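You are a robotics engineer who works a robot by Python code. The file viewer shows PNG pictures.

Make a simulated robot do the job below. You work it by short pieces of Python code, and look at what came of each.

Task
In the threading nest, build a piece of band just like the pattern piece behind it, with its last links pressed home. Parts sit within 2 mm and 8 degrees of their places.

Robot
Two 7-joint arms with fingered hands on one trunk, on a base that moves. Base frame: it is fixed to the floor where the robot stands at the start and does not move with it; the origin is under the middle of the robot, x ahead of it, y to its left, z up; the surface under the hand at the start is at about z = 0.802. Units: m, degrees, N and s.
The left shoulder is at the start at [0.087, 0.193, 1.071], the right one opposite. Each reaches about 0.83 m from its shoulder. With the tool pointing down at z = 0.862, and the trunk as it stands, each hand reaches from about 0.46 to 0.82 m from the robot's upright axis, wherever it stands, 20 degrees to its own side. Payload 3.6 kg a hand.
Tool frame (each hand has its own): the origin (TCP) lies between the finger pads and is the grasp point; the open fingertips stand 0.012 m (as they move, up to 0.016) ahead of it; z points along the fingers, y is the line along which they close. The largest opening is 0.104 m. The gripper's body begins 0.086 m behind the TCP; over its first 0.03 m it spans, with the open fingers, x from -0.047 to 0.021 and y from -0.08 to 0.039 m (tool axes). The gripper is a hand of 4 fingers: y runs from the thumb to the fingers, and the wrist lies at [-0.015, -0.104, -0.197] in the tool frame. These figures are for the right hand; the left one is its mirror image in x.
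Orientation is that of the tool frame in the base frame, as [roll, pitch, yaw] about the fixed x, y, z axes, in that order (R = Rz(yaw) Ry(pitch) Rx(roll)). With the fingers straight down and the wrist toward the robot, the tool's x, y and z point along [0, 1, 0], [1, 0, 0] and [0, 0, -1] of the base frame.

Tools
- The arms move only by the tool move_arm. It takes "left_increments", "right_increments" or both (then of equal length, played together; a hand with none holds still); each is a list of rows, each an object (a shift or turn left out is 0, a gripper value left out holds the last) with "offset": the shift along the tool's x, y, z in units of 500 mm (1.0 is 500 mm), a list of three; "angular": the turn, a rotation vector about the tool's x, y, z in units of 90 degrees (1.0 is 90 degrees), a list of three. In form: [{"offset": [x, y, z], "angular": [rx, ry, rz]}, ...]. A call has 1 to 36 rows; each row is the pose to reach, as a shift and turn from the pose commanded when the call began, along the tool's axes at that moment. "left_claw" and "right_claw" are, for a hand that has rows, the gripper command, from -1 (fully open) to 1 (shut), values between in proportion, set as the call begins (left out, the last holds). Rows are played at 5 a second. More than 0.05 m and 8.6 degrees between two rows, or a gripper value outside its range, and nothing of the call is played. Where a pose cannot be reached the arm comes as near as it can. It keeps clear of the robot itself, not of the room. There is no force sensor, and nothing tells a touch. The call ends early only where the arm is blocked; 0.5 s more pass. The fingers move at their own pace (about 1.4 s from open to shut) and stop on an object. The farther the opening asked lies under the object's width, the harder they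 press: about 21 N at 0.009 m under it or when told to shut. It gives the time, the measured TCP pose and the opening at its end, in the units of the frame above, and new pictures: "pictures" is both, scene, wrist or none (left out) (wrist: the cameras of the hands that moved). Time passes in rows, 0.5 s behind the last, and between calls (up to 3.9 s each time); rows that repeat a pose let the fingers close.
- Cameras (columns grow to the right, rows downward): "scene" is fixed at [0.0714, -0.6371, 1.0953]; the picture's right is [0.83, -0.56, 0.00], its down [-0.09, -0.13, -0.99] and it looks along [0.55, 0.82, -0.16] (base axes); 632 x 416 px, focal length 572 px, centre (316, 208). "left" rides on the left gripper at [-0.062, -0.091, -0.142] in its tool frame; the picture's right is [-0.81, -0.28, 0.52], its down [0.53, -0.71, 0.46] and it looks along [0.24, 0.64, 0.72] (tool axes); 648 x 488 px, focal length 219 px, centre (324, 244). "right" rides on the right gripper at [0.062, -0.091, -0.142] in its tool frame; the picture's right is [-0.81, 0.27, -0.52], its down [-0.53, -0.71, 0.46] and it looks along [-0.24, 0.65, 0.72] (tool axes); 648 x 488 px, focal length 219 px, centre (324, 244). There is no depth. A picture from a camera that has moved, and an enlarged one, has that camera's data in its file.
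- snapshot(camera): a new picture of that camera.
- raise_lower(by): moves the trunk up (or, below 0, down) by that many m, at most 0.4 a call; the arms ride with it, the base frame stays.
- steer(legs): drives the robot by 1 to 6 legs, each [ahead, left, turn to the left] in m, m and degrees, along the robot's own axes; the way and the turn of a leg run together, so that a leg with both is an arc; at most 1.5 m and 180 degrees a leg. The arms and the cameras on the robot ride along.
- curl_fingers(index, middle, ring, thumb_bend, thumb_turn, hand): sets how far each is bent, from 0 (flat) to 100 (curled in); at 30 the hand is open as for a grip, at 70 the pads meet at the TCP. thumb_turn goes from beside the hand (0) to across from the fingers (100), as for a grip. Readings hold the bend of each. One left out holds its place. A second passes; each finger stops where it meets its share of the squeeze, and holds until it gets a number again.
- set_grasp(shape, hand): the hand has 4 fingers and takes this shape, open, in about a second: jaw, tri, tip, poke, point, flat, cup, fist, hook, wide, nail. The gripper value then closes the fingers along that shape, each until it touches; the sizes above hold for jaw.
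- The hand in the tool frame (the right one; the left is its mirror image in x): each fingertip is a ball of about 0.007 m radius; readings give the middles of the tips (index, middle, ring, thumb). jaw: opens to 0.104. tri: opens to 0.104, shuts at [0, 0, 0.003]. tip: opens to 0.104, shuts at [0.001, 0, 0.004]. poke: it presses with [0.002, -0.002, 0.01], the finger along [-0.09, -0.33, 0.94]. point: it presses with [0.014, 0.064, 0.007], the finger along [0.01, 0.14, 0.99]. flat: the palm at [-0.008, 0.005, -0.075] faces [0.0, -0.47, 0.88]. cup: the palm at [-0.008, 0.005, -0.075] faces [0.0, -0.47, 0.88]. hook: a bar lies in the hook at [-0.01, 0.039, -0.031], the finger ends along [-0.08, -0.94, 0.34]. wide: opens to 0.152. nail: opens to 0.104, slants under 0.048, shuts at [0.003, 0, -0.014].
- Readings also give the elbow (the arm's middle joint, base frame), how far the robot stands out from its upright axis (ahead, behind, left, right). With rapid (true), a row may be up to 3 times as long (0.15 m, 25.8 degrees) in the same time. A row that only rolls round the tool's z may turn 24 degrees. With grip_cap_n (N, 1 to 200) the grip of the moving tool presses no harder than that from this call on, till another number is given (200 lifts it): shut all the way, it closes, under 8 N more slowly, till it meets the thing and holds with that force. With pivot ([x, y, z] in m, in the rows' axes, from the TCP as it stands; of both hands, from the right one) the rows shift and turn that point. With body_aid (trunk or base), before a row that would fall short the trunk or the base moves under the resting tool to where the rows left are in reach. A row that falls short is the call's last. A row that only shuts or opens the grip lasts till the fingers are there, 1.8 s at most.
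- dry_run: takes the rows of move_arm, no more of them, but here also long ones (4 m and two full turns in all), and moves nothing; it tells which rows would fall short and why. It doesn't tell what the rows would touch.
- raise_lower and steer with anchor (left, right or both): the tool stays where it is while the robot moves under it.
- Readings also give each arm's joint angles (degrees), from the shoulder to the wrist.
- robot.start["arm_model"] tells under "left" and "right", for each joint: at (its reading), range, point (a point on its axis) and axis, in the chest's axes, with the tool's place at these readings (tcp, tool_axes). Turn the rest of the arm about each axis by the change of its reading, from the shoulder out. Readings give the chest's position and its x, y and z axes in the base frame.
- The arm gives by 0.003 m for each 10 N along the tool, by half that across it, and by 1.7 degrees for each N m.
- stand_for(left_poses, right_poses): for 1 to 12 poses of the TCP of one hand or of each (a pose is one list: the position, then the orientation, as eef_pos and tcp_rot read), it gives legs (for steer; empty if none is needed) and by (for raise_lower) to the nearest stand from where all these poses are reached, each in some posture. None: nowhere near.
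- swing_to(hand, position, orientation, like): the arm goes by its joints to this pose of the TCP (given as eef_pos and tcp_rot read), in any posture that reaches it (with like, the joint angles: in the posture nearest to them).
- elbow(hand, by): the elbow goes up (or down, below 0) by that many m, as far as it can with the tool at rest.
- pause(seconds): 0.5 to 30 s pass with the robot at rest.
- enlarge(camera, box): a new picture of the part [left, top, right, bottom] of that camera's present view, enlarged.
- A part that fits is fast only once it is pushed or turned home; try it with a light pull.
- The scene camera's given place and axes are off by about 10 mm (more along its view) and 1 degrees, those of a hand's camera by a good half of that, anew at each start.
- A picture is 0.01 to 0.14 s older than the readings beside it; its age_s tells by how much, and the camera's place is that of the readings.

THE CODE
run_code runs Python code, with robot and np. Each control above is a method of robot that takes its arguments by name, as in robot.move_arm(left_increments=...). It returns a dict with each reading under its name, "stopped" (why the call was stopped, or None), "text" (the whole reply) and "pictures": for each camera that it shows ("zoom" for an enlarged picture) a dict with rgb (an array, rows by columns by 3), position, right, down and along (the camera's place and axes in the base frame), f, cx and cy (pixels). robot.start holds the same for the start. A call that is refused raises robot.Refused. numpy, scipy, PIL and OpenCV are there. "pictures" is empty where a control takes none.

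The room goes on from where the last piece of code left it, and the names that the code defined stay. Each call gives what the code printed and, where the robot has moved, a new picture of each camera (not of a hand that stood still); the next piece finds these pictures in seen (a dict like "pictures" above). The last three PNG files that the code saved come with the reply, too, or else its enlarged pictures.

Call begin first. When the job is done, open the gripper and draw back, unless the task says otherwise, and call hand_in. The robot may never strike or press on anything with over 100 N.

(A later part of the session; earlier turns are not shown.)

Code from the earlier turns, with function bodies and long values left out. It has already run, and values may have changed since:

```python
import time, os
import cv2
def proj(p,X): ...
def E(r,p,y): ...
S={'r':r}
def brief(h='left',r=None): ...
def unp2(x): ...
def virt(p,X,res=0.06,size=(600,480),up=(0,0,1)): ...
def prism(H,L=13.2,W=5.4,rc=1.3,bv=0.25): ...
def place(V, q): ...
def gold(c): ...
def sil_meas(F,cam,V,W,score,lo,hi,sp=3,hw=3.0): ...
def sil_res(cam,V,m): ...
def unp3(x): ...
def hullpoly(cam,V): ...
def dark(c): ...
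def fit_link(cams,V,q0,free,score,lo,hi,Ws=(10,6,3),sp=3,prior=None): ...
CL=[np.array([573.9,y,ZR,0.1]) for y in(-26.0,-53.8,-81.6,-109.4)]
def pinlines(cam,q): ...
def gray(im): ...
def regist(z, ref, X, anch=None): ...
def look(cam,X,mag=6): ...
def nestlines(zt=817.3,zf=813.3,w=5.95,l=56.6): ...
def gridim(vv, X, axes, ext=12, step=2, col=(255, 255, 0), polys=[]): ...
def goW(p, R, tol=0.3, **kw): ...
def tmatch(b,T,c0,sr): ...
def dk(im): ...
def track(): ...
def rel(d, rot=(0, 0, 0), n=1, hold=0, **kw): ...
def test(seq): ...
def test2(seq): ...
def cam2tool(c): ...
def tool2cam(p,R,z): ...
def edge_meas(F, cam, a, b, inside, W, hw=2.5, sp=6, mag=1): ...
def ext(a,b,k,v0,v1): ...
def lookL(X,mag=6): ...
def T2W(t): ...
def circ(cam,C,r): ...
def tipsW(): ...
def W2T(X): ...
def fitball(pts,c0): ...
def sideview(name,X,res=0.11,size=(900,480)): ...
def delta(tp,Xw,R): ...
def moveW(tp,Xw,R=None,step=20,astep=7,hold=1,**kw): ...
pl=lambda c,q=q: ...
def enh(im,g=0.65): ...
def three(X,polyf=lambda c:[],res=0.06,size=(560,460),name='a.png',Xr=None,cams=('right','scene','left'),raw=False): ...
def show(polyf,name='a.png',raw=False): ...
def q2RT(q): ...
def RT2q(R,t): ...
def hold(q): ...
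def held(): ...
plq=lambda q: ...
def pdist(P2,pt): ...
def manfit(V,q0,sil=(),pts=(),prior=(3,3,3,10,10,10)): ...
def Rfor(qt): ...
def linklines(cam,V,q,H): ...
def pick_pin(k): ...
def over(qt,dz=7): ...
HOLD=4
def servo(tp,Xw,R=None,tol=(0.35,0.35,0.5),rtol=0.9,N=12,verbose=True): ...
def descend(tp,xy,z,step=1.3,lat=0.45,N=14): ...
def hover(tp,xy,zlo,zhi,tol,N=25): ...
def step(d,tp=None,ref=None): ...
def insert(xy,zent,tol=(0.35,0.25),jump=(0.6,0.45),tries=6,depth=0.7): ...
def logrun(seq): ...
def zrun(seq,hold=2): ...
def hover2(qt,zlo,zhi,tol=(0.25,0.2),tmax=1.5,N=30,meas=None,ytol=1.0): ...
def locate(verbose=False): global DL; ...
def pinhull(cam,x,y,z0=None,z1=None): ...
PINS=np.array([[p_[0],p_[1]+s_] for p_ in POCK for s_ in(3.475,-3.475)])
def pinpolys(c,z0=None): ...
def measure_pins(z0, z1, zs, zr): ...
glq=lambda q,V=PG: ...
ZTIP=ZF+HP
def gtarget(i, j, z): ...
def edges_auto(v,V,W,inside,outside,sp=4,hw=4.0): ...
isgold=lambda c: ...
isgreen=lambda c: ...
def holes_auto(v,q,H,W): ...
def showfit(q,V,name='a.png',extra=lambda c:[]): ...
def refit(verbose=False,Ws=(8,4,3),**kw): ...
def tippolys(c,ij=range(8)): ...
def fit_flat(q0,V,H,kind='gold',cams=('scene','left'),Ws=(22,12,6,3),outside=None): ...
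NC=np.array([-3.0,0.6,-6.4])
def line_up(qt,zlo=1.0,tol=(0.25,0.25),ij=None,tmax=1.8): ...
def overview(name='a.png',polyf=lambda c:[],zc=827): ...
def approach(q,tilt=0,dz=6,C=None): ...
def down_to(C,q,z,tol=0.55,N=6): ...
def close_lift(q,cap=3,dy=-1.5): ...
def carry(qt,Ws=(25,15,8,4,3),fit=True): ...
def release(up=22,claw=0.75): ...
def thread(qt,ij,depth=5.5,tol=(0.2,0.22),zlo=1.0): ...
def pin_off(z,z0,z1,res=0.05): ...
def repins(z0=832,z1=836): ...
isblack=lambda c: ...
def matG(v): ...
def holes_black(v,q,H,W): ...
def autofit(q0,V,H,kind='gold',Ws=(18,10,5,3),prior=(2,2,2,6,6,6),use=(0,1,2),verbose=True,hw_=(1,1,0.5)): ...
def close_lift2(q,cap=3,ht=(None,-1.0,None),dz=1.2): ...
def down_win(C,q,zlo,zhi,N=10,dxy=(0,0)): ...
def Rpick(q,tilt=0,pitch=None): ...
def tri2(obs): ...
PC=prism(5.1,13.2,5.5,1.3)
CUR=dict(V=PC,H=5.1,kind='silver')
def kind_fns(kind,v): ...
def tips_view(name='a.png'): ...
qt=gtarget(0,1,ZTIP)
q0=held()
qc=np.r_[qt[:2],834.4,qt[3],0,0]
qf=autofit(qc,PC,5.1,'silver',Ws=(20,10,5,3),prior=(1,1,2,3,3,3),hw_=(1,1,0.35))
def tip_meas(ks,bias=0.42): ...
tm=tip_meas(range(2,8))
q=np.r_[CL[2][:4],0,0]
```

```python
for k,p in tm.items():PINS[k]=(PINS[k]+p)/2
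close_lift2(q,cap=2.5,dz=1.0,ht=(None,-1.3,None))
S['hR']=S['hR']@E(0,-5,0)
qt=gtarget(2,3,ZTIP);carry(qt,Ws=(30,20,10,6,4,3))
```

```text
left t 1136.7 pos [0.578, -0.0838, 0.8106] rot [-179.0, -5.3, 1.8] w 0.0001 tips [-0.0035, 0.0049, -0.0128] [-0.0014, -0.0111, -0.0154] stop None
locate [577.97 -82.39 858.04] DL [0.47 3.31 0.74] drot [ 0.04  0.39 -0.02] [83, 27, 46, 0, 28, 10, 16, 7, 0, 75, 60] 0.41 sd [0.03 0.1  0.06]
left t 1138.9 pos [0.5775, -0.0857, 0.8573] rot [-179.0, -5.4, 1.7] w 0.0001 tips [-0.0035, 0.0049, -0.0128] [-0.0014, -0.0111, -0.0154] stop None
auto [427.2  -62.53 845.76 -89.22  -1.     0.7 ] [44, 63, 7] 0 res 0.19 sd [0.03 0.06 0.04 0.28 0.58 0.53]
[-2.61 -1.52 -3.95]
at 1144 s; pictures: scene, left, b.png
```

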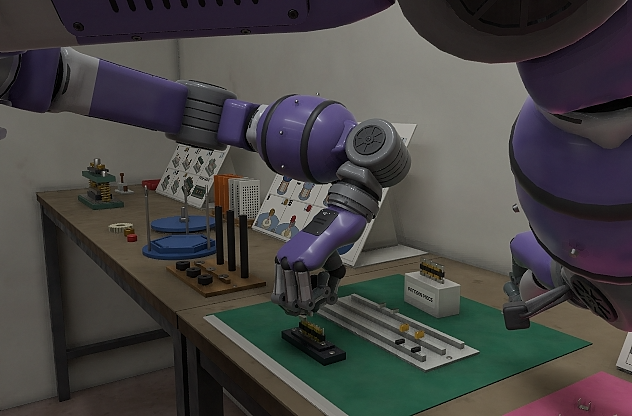

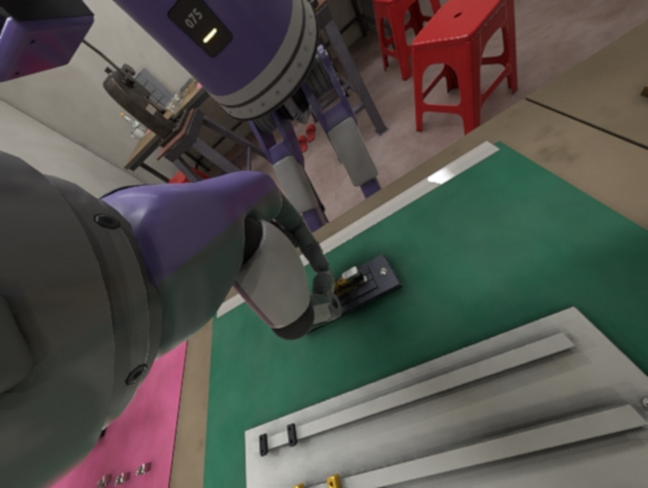

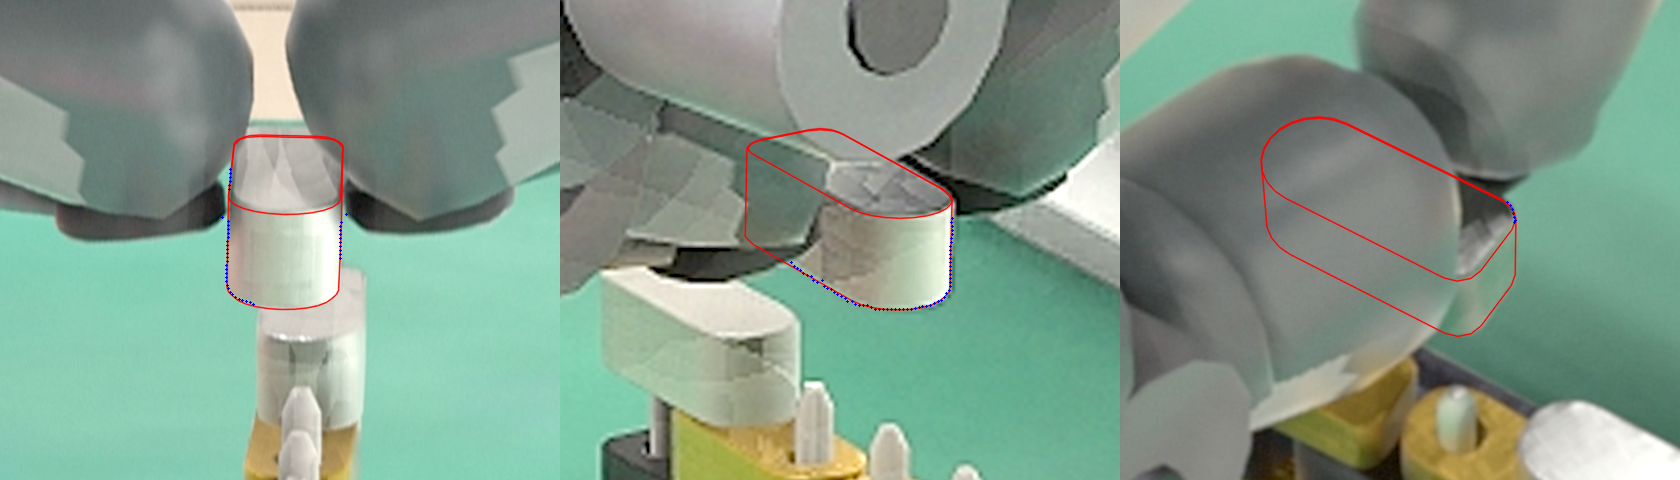

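```python
print(qt);line_up(qt,zlo=1.6,tol=(0.18,0.2),ij=(2,3));print(S['fitsd'],held()-qt,S['ht']);os.replace('a.png','b.png');show(lambda c:[],'a.png')
```

```text
[427.82 -61.27 837.9  -89.43   0.     0.  ]
auto [428.44 -60.98 843.3  -89.16   0.36   2.62] [55, 61, 6] 0 res 0.27 sd [0.02 0.05 0.02 0.32 0.55 0.23]
servo 1 err [-0.57  0.03  0.23] rot [-0.44 -0.14 -0.1 ]
auto [427.22 -61.35 841.49 -89.54  -0.57  -0.78] [42, 65, 6] 0 res 0.14 sd [0.04 0.05 0.02 0.46 0.63 0.2 ]
hover 7 err [-0.04 -0.06  0.38] tilt [ 0.86 -0.15 -0.19]
auto [427.79 -61.33 839.83 -89.65   0.32   0.57] [38, 49, 1] 0 res 0.11 sd [0.09 0.05 0.03 1.1  0.84 0.22]
  off [-0.03 -0.06  1.93 -0.22  0.32  0.57]
[0.09 0.05 0.03 1.1  0.84 0.22] [-0.03 -0.06  1.93 -0.22  0.32  0.57] [-2.68 -1.56 -4.16]
at 1154 s; pictures: scene, left, b.png, a.png
```

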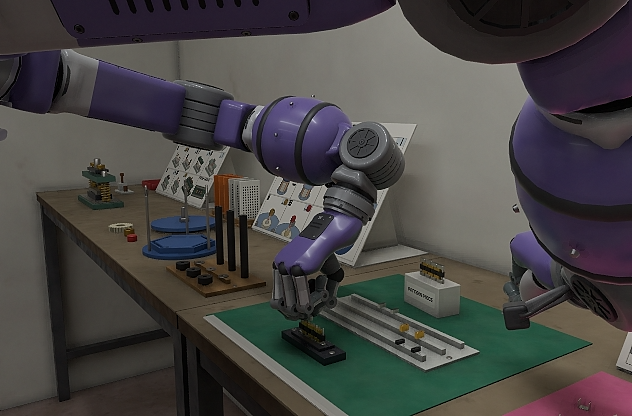

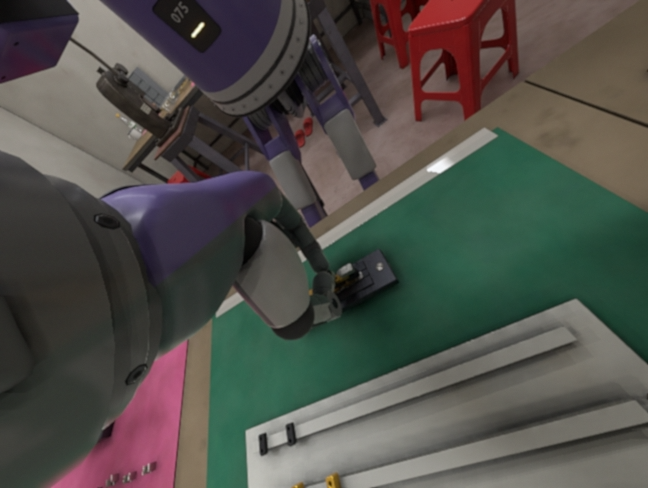

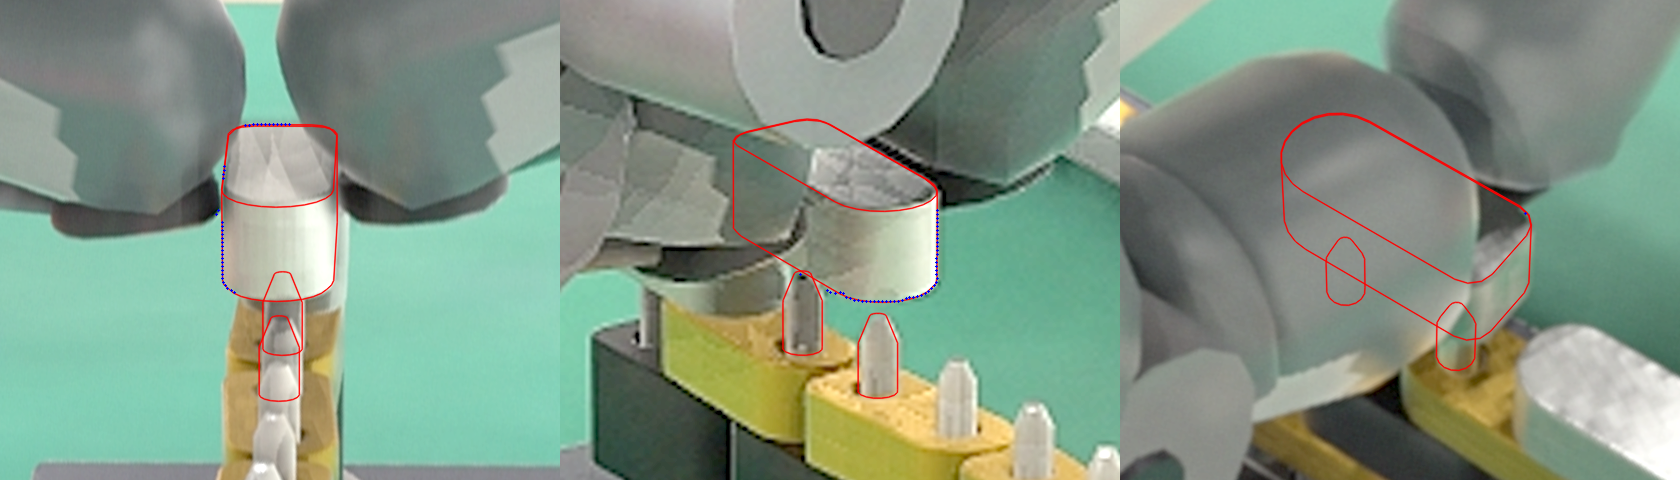

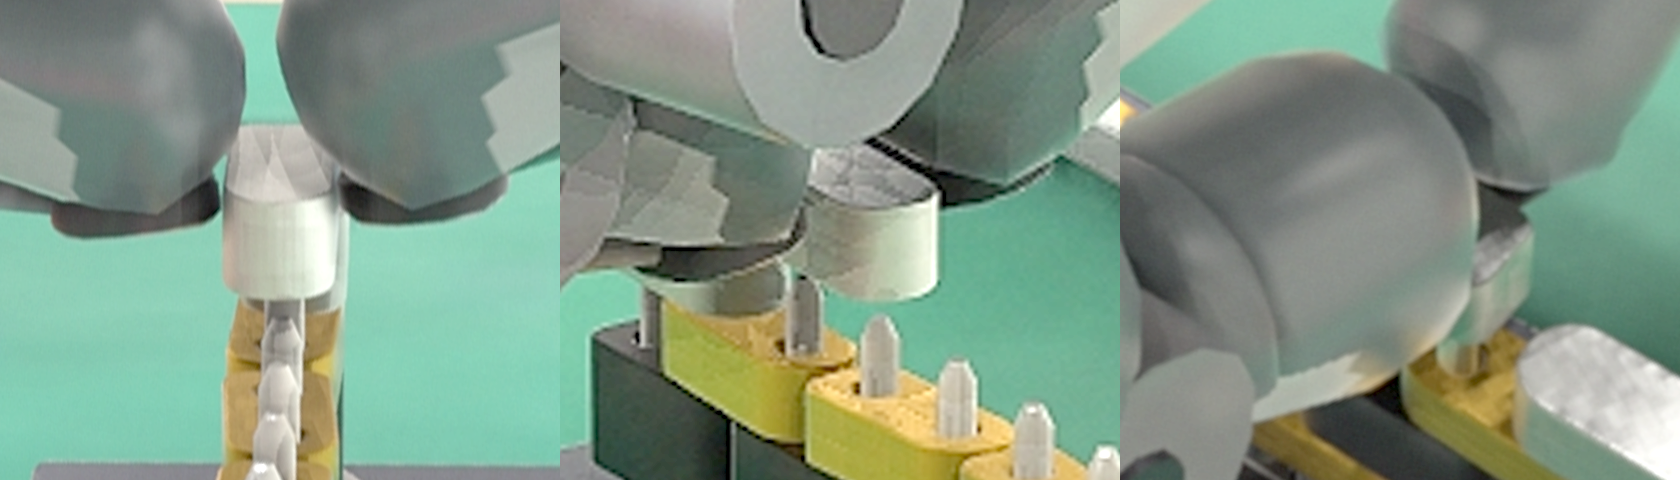

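```python
step((0,0,-4.7));brief()
q0=held();three(q0[:3]+[0,0,2],lambda c:glq(q0,CUR['V'])(c),res=0.05,size=(560,420),raw=True)
```

```text
[ 0.   0.  -4.7] -> [-0.11 -0.32 -2.42]
left t 1154.6 pos [0.4234, -0.0645, 0.8301] rot [-177.1, -1.8, -88.1] w 0.0001 tips [-0.0035, 0.0049, -0.0128] [-0.0029, -0.0105, -0.0145] stop None
at 1155 s; pictures: scene, left, a.png
```

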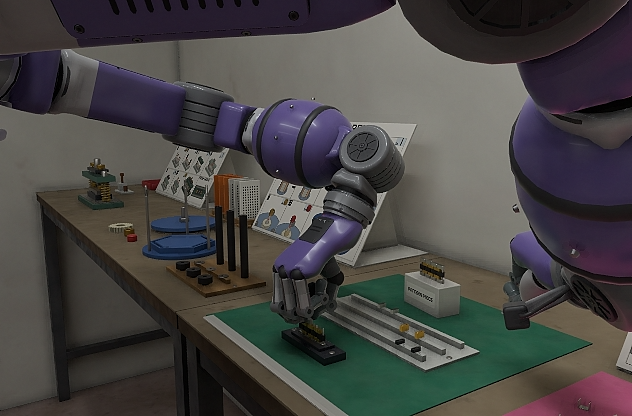

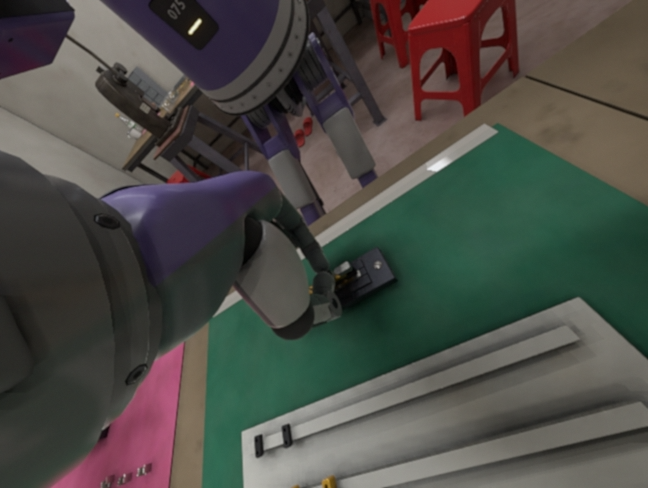

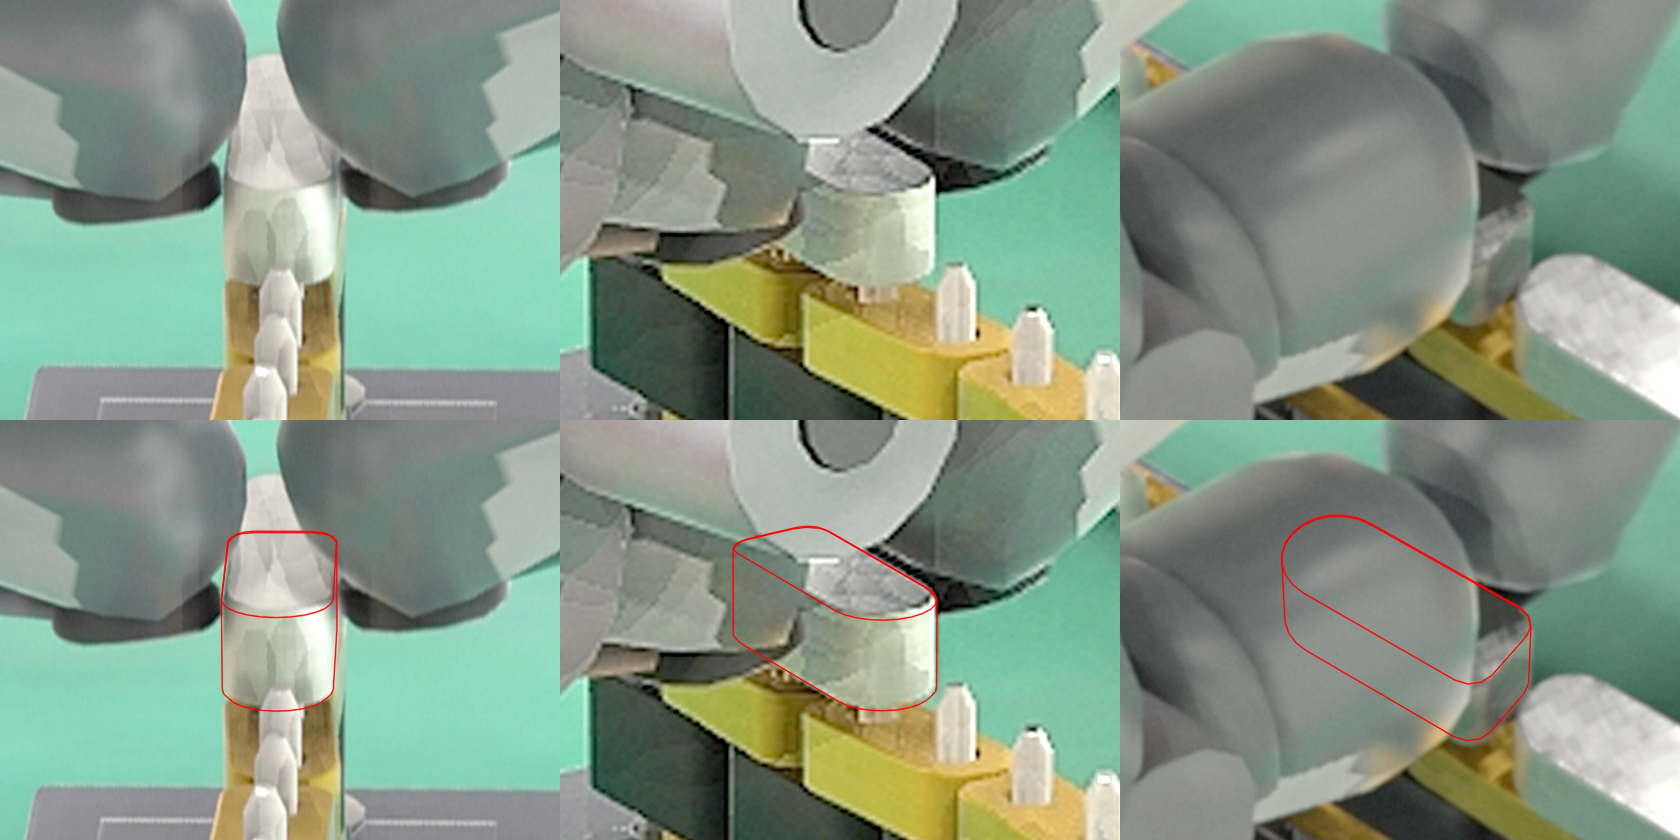

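```python
step((0,0,-1.0));release()
tm=tip_meas(range(4,8))
q=np.r_[CL[1][:4],0,0]
moveW(NC,[560,-58,880],Rpick(q,-1),hold=1)
Rg=approach(q,tilt=-1,dz=8)
down_win(NC,q,q[2]+0.8,q[2]+1.8,dxy=(0,0.7))
three(q[:3]+[5,5,8],lambda c:glq(q,PC)(c),cams=('scene','right','left'),raw=False,res=0.1,size=(600,400),name='b.png')
```

```text
[ 0.  0. -1.] -> [-0.97  0.41 -3.82]
{4: [427.93, -71.72], 5: [427.84, -78.71], 6: [427.56, -85.84], 7: [427.77, -92.82]}
servo 1 err [ 0.1  -0.22  0.36] rot [ 0.03 -0.1  -0.04]
down 5 [ 0.17  0.97 -0.57] 1.36
at 1174 s; pictures: scene, left, c.png, b.png
```

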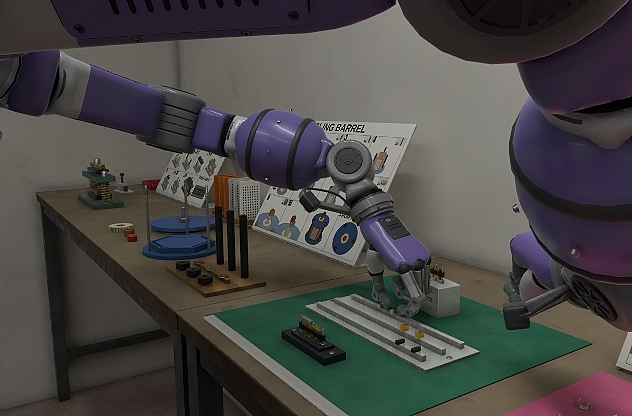

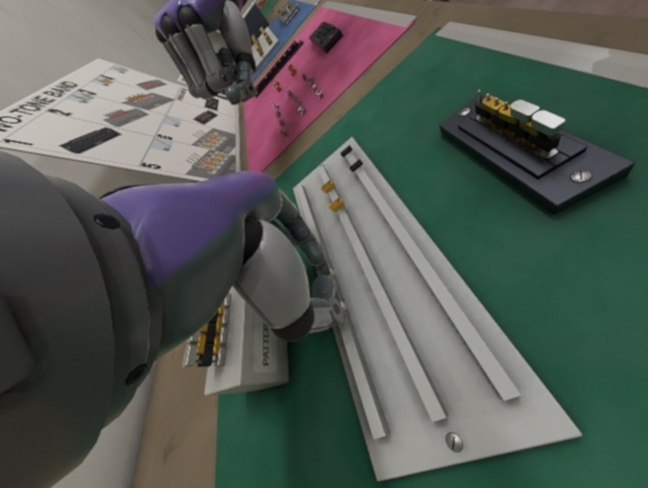

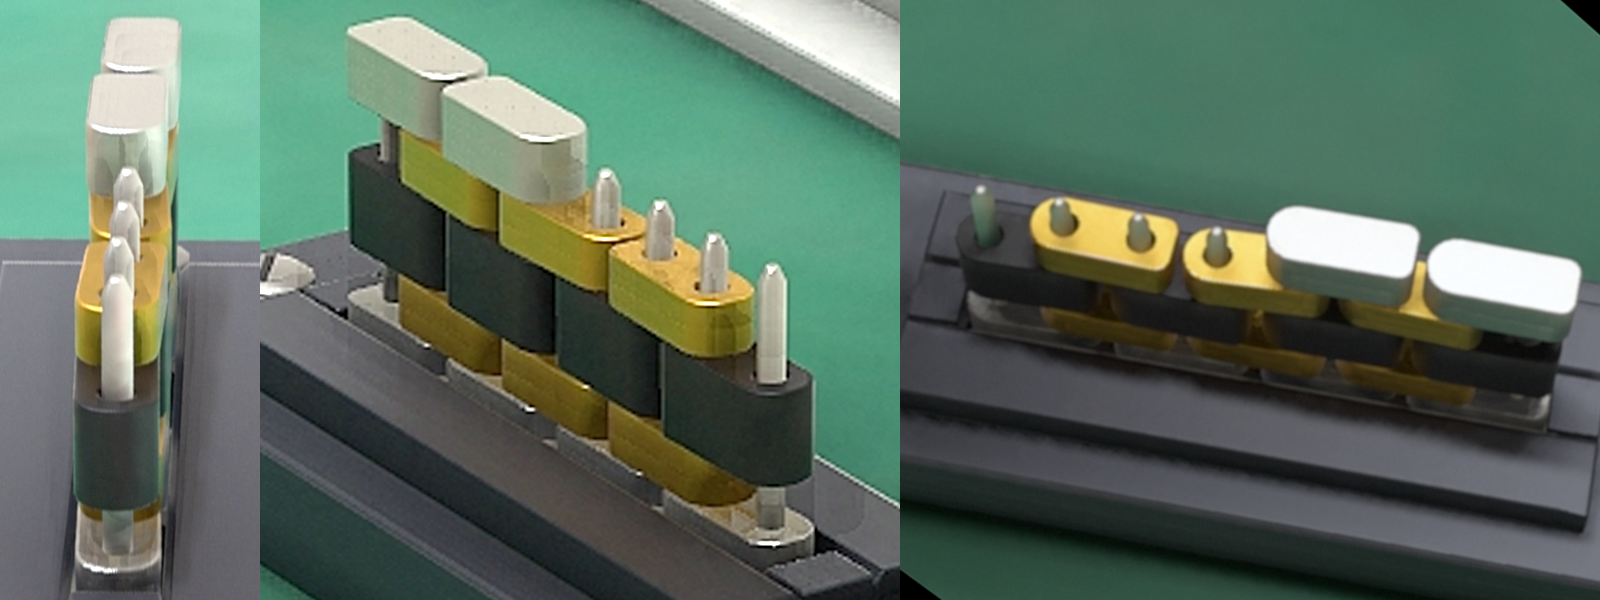

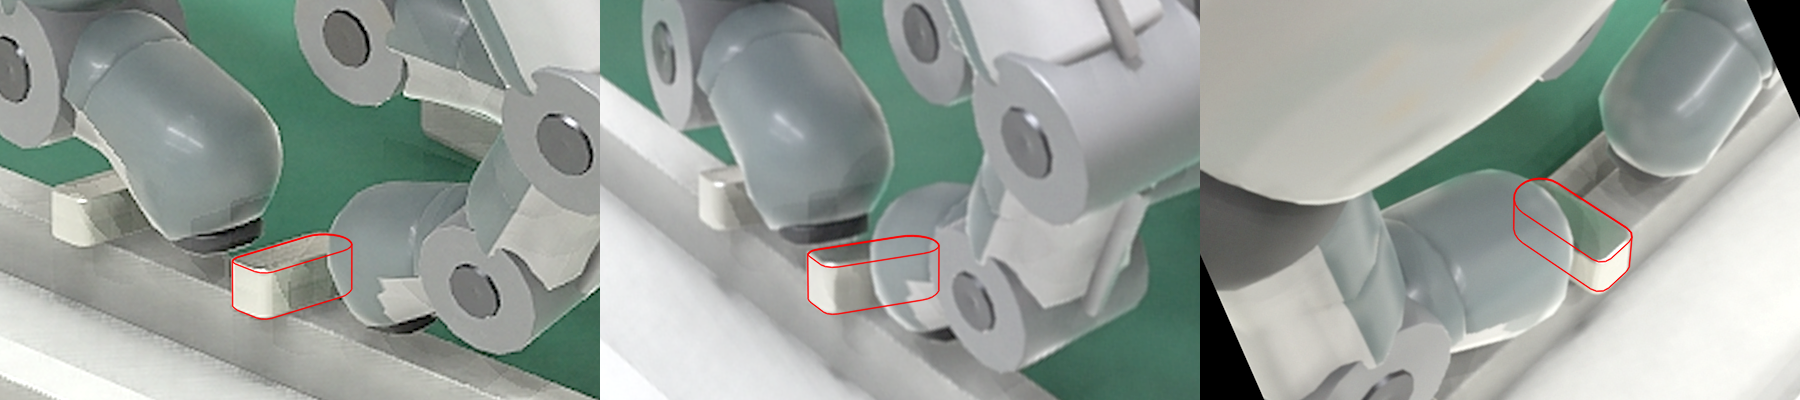

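```python
for k,p in tm.items():PINS[k]=p+[0.07,0]
close_lift2(q,cap=2.5,dz=1.0,ht=(None,-1.4,None))
S['hR']=S['hR']@E(0,-5,0)
qt=gtarget(4,5,ZTIP);carry(qt,Ws=(30,20,10,6,4,3))
```

```text
left t 1177.0 pos [0.5762, -0.0554, 0.8107] rot [-178.9, -5.4, 2.1] w 0.0003 tips [-0.0044, 0.0062, -0.013] [-0.0024, -0.0111, -0.0151] stop None
left t 1179.4 pos [0.5767, -0.056, 0.8591] rot [-178.9, -5.4, 2.1] w 0.0001 tips [-0.0044, 0.0055, -0.0129] [-0.0024, -0.0111, -0.0151] stop None
auto [426.68 -75.7  844.44 -92.53  -3.24   4.19] [53, 69, 9] 0 res 0.29 sd [0.05 0.05 0.02 0.4  0.67 0.23]
[-2.78 -1.13 -3.56]
at 1184 s; pictures: scene, left, b.png
```

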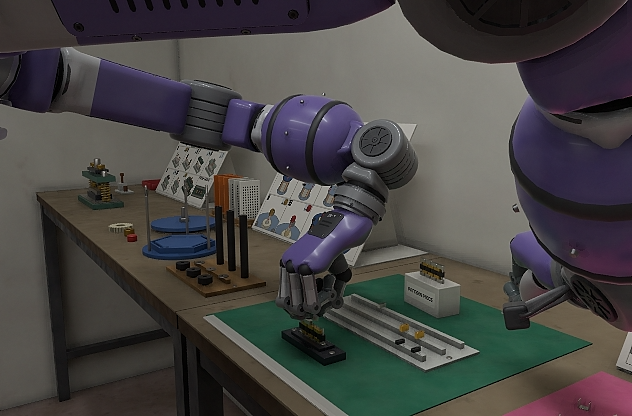

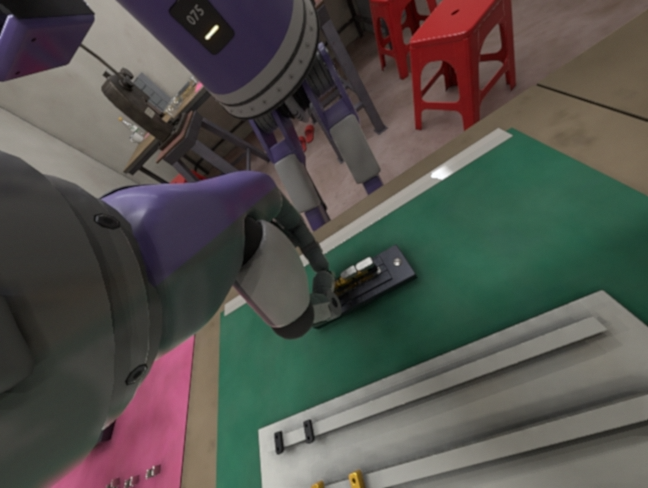

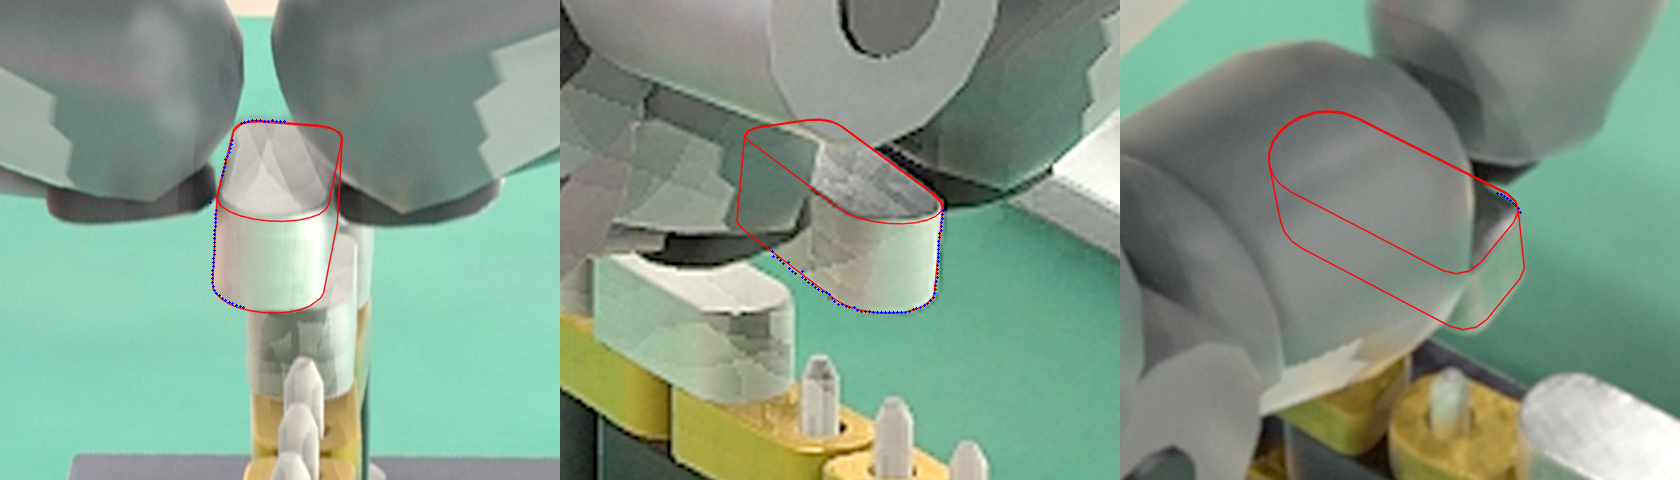

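```python
print(qt);line_up(qt,zlo=1.6,tol=(0.18,0.2),ij=(4,5));print(S['fitsd'],held()-qt,S['ht']);os.replace('a.png','b.png');show(lambda c:[],'a.png')
```

```text
[427.96 -75.22 837.9  -90.73   0.     0.  ]
auto [427.59 -74.18 844.47 -91.69  -0.08   0.44] [50, 79, 10] 0 res 0.22 sd [0.03 0.05 0.02 0.29 0.56 0.2 ]
servo 1 err [-0.52  0.01  0.33] rot [-0.25 -0.03  0.06]
auto [427.44 -75.36 841.59 -90.7   -0.28  -0.28] [40, 71, 11] 0 res 0.21 sd [0.04 0.05 0.02 0.32 0.58 0.25]
hover 5 err [-0.06  0.02  0.07] tilt [ 0.08 -1.45  0.02]
auto [427.97 -75.04 839.67 -89.01   8.47  -0.22] [25, 49, 0] 0 res 0.28 sd [0.18 0.06 0.07 2.72 0.89 0.75]
  off [ 0.02  0.18  1.77  1.72  8.47 -0.22]
Traceback (most recent call last):
  File "code157", line 1, in <module>
    print(qt);line_up(qt,zlo=1.6,tol=(0.18,0.2),ij=(4,5));print(S['fitsd'],held()-qt,S['ht']);os.replace('a.png','b.png');show(lambda c:[],'a.png')
              ~~~~~~~^^^^^^^^^^^^^^^^^^^^^^^^^^^^^^^^^^^^
  File "code82", line 6, in line_up
    hover2(qt,qt[2]+zlo,qt[2]+zlo+1.1,tol=tol,tmax=tmax)
    ~~~~~~^^^^^^^^^^^^^^^^^^^^^^^^^^^^^^^^^^^^^^^^^^^^^^
  File "code60", line 22, in hover2
    rel(np.r_[d*g,0 if okz and abs(e[2])<0.3 else e[2]*(1 if abs(e[2])>1.5 else 0.75)],dr,hold=HOLD)
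    ~~~^^^^^^^^^^^^^^^^^^^^^^^^^^^^^^^^^^^^^^^^^^^^^^^^^^^^^^^^^^^^^^^^^^^^^^^^^^^^^^^^^^^^^^^^^^^^^
  File "code29", line 23, in rel
    r=upd(robot.move_arm(left_increments=rows,**kw))
          ~~~~~~~~~~~~~~^^^^^^^^^^^^^^^^^^^^^^^^^^^
Refused: row 1 steps farther than a row can; nothing moved
at 1192 s; pictures: scene, left, 2734_zoom.png, 2735_zoom.png, 2736_zoom.png
```

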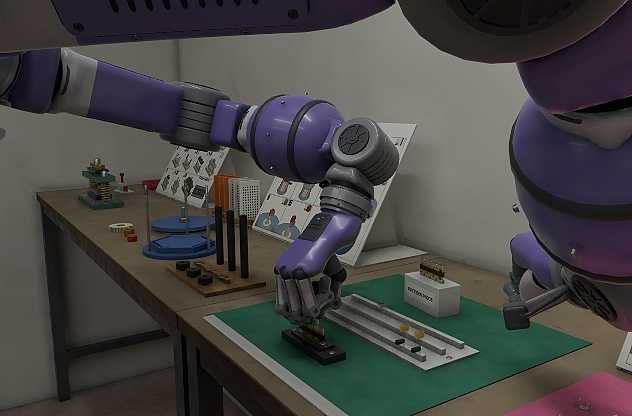

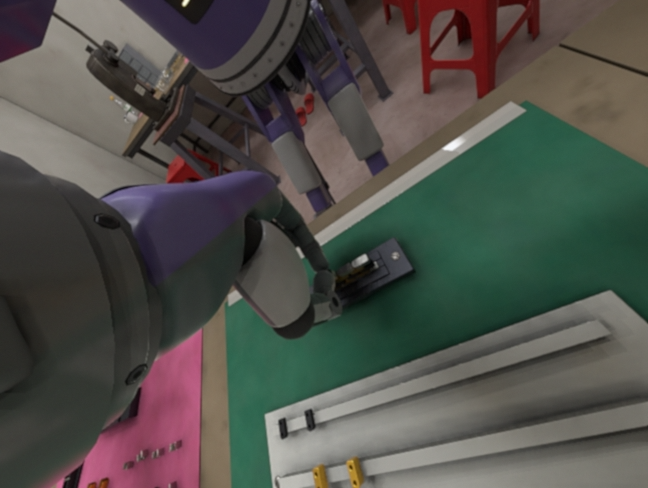

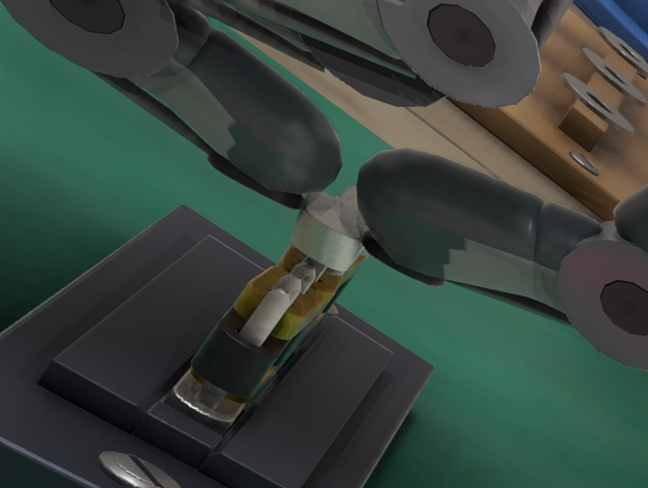

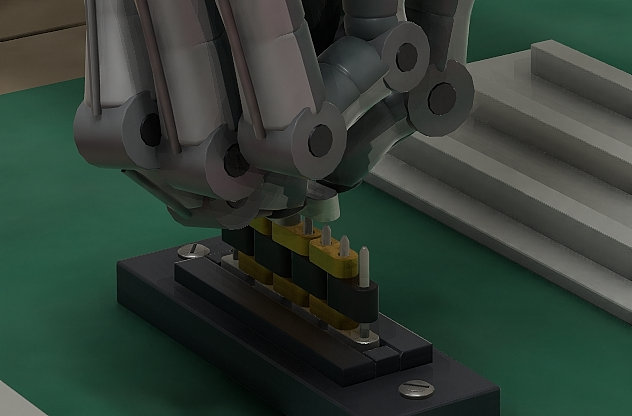

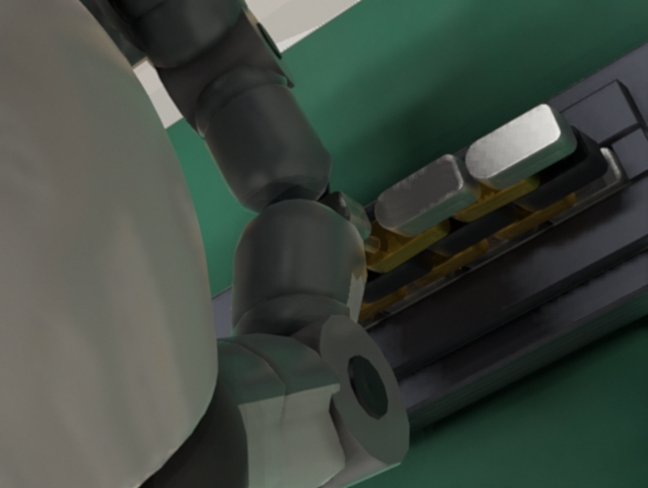

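```python
qh=held();showfit(qh,PC,'b.png',extra=lambda c:tippolys(c,(4,5)));show(lambda c:[],'a.png');brief()
```

```text
left t 1191.7 pos [0.4237, -0.0781, 0.8354] rot [-173.5, -4.8, -86.5] w 0.0005 tips [-0.0037, 0.0054, -0.013] [-0.0024, -0.0111, -0.0151] stop None
at 1192 s; pictures: b.png, a.png
```

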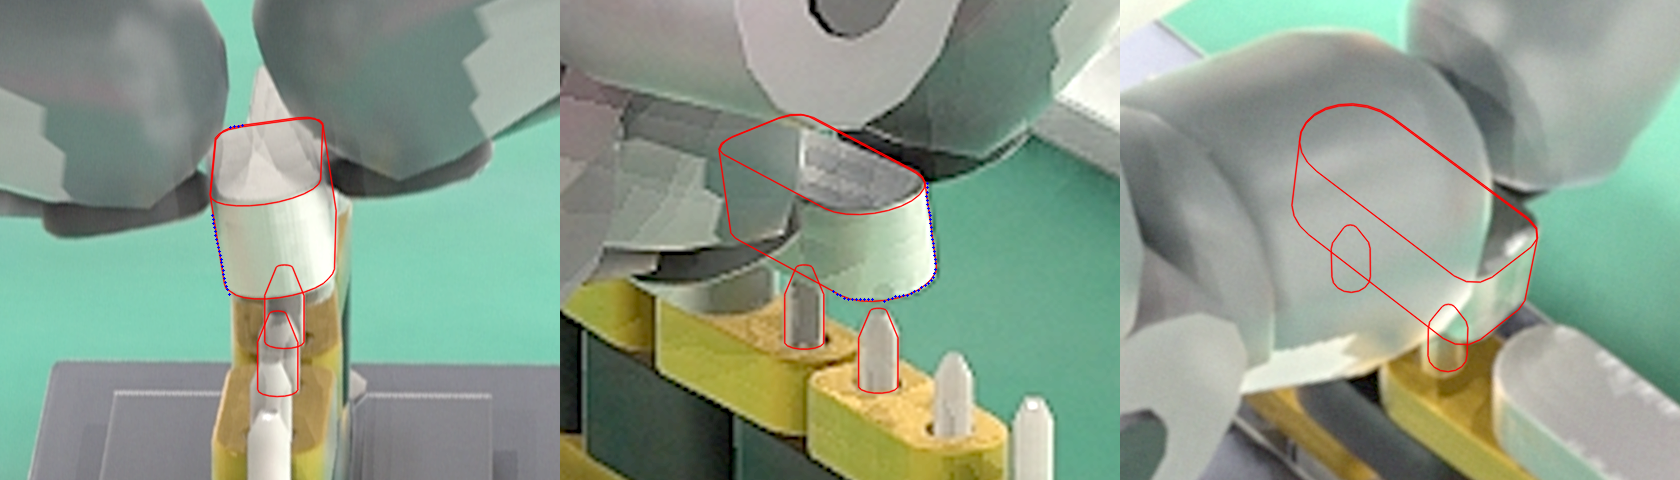

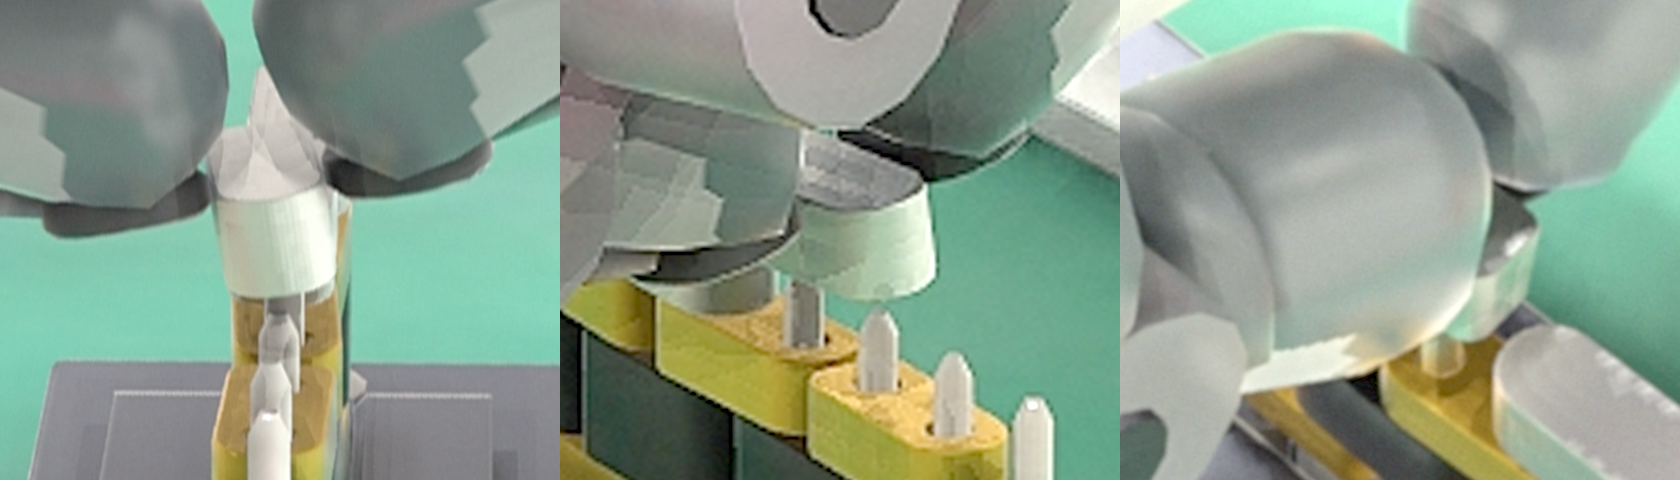

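```python
rel((0,0,5.5),hold=2);locate()
moveW(S['ht'],qt[:3]+[0,0,8],Rfor(qt),hold=HOLD)
qh=refit(True,Ws=(25,15,8,4,3),prior=(3,3,3,10,10,12));showfit(qh,PC,'b.png');print(qh-qt,S['ht'])
```

```text
auto [427.05 -74.82 845.63 -84.39   0.57  -0.66] [41, 76, 10] 0 res 0.43 sd [0.03 0.09 0.04 0.42 0.85 0.26]
[-0.91  0.4   7.73  6.34  0.57 -0.66] [-3.63 -1.19 -3.53]
at 1194 s; pictures: scene, left, b.png
```

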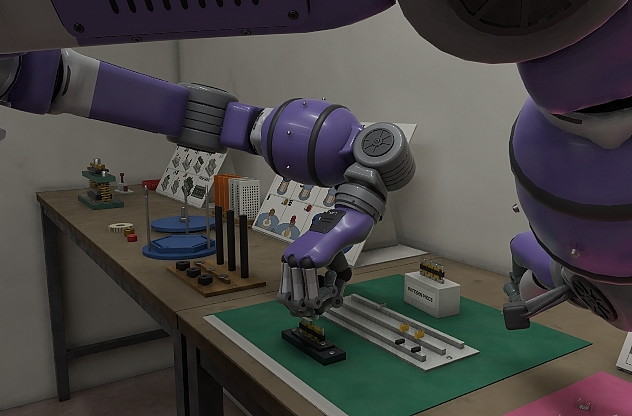

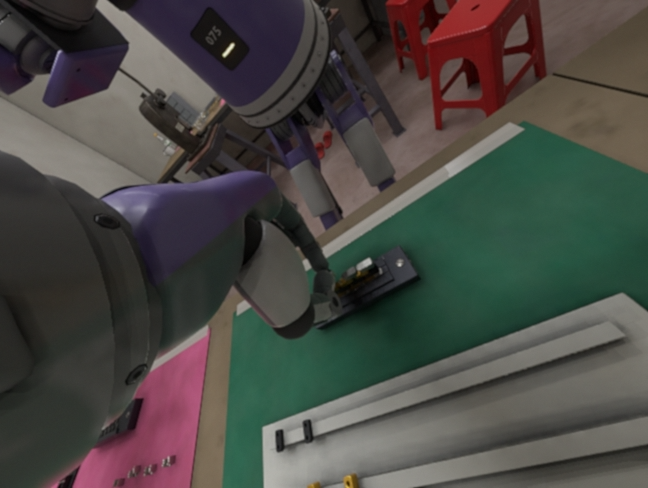

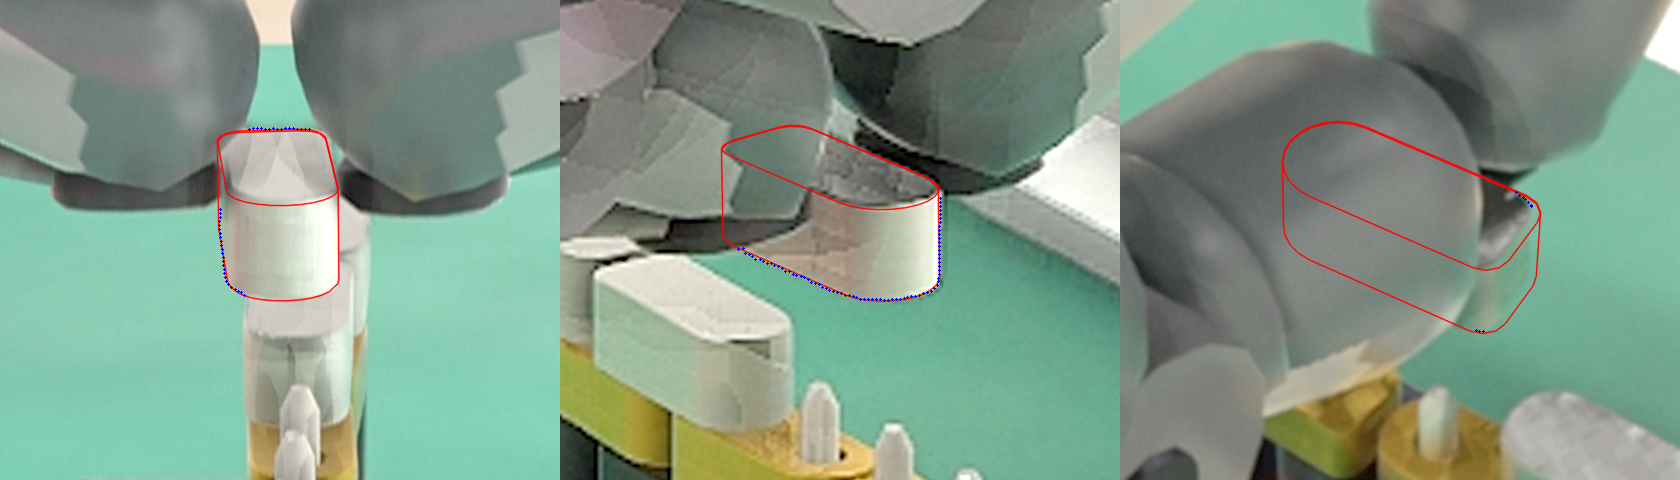

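```python
rel((-7,0,-1),hold=HOLD);locate()
qh=refit(True,Ws=(15,8,4,3),prior=(3,3,3,10,10,12));showfit(qh,PC,'b.png');print(qh-qt,S['ht']);show(lambda c:[],'a.png')
```

```text
auto [420.65 -75.42 844.78 -85.11  -1.35  -0.91] [87, 38, 20] 0 res 0.22 sd [0.02 0.05 0.02 0.27 0.59 0.18]
[-7.3  -0.2   6.88  5.63 -1.35 -0.91] [-3.56 -1.13 -3.59]
at 1195 s; pictures: scene, left, b.png, a.png
```

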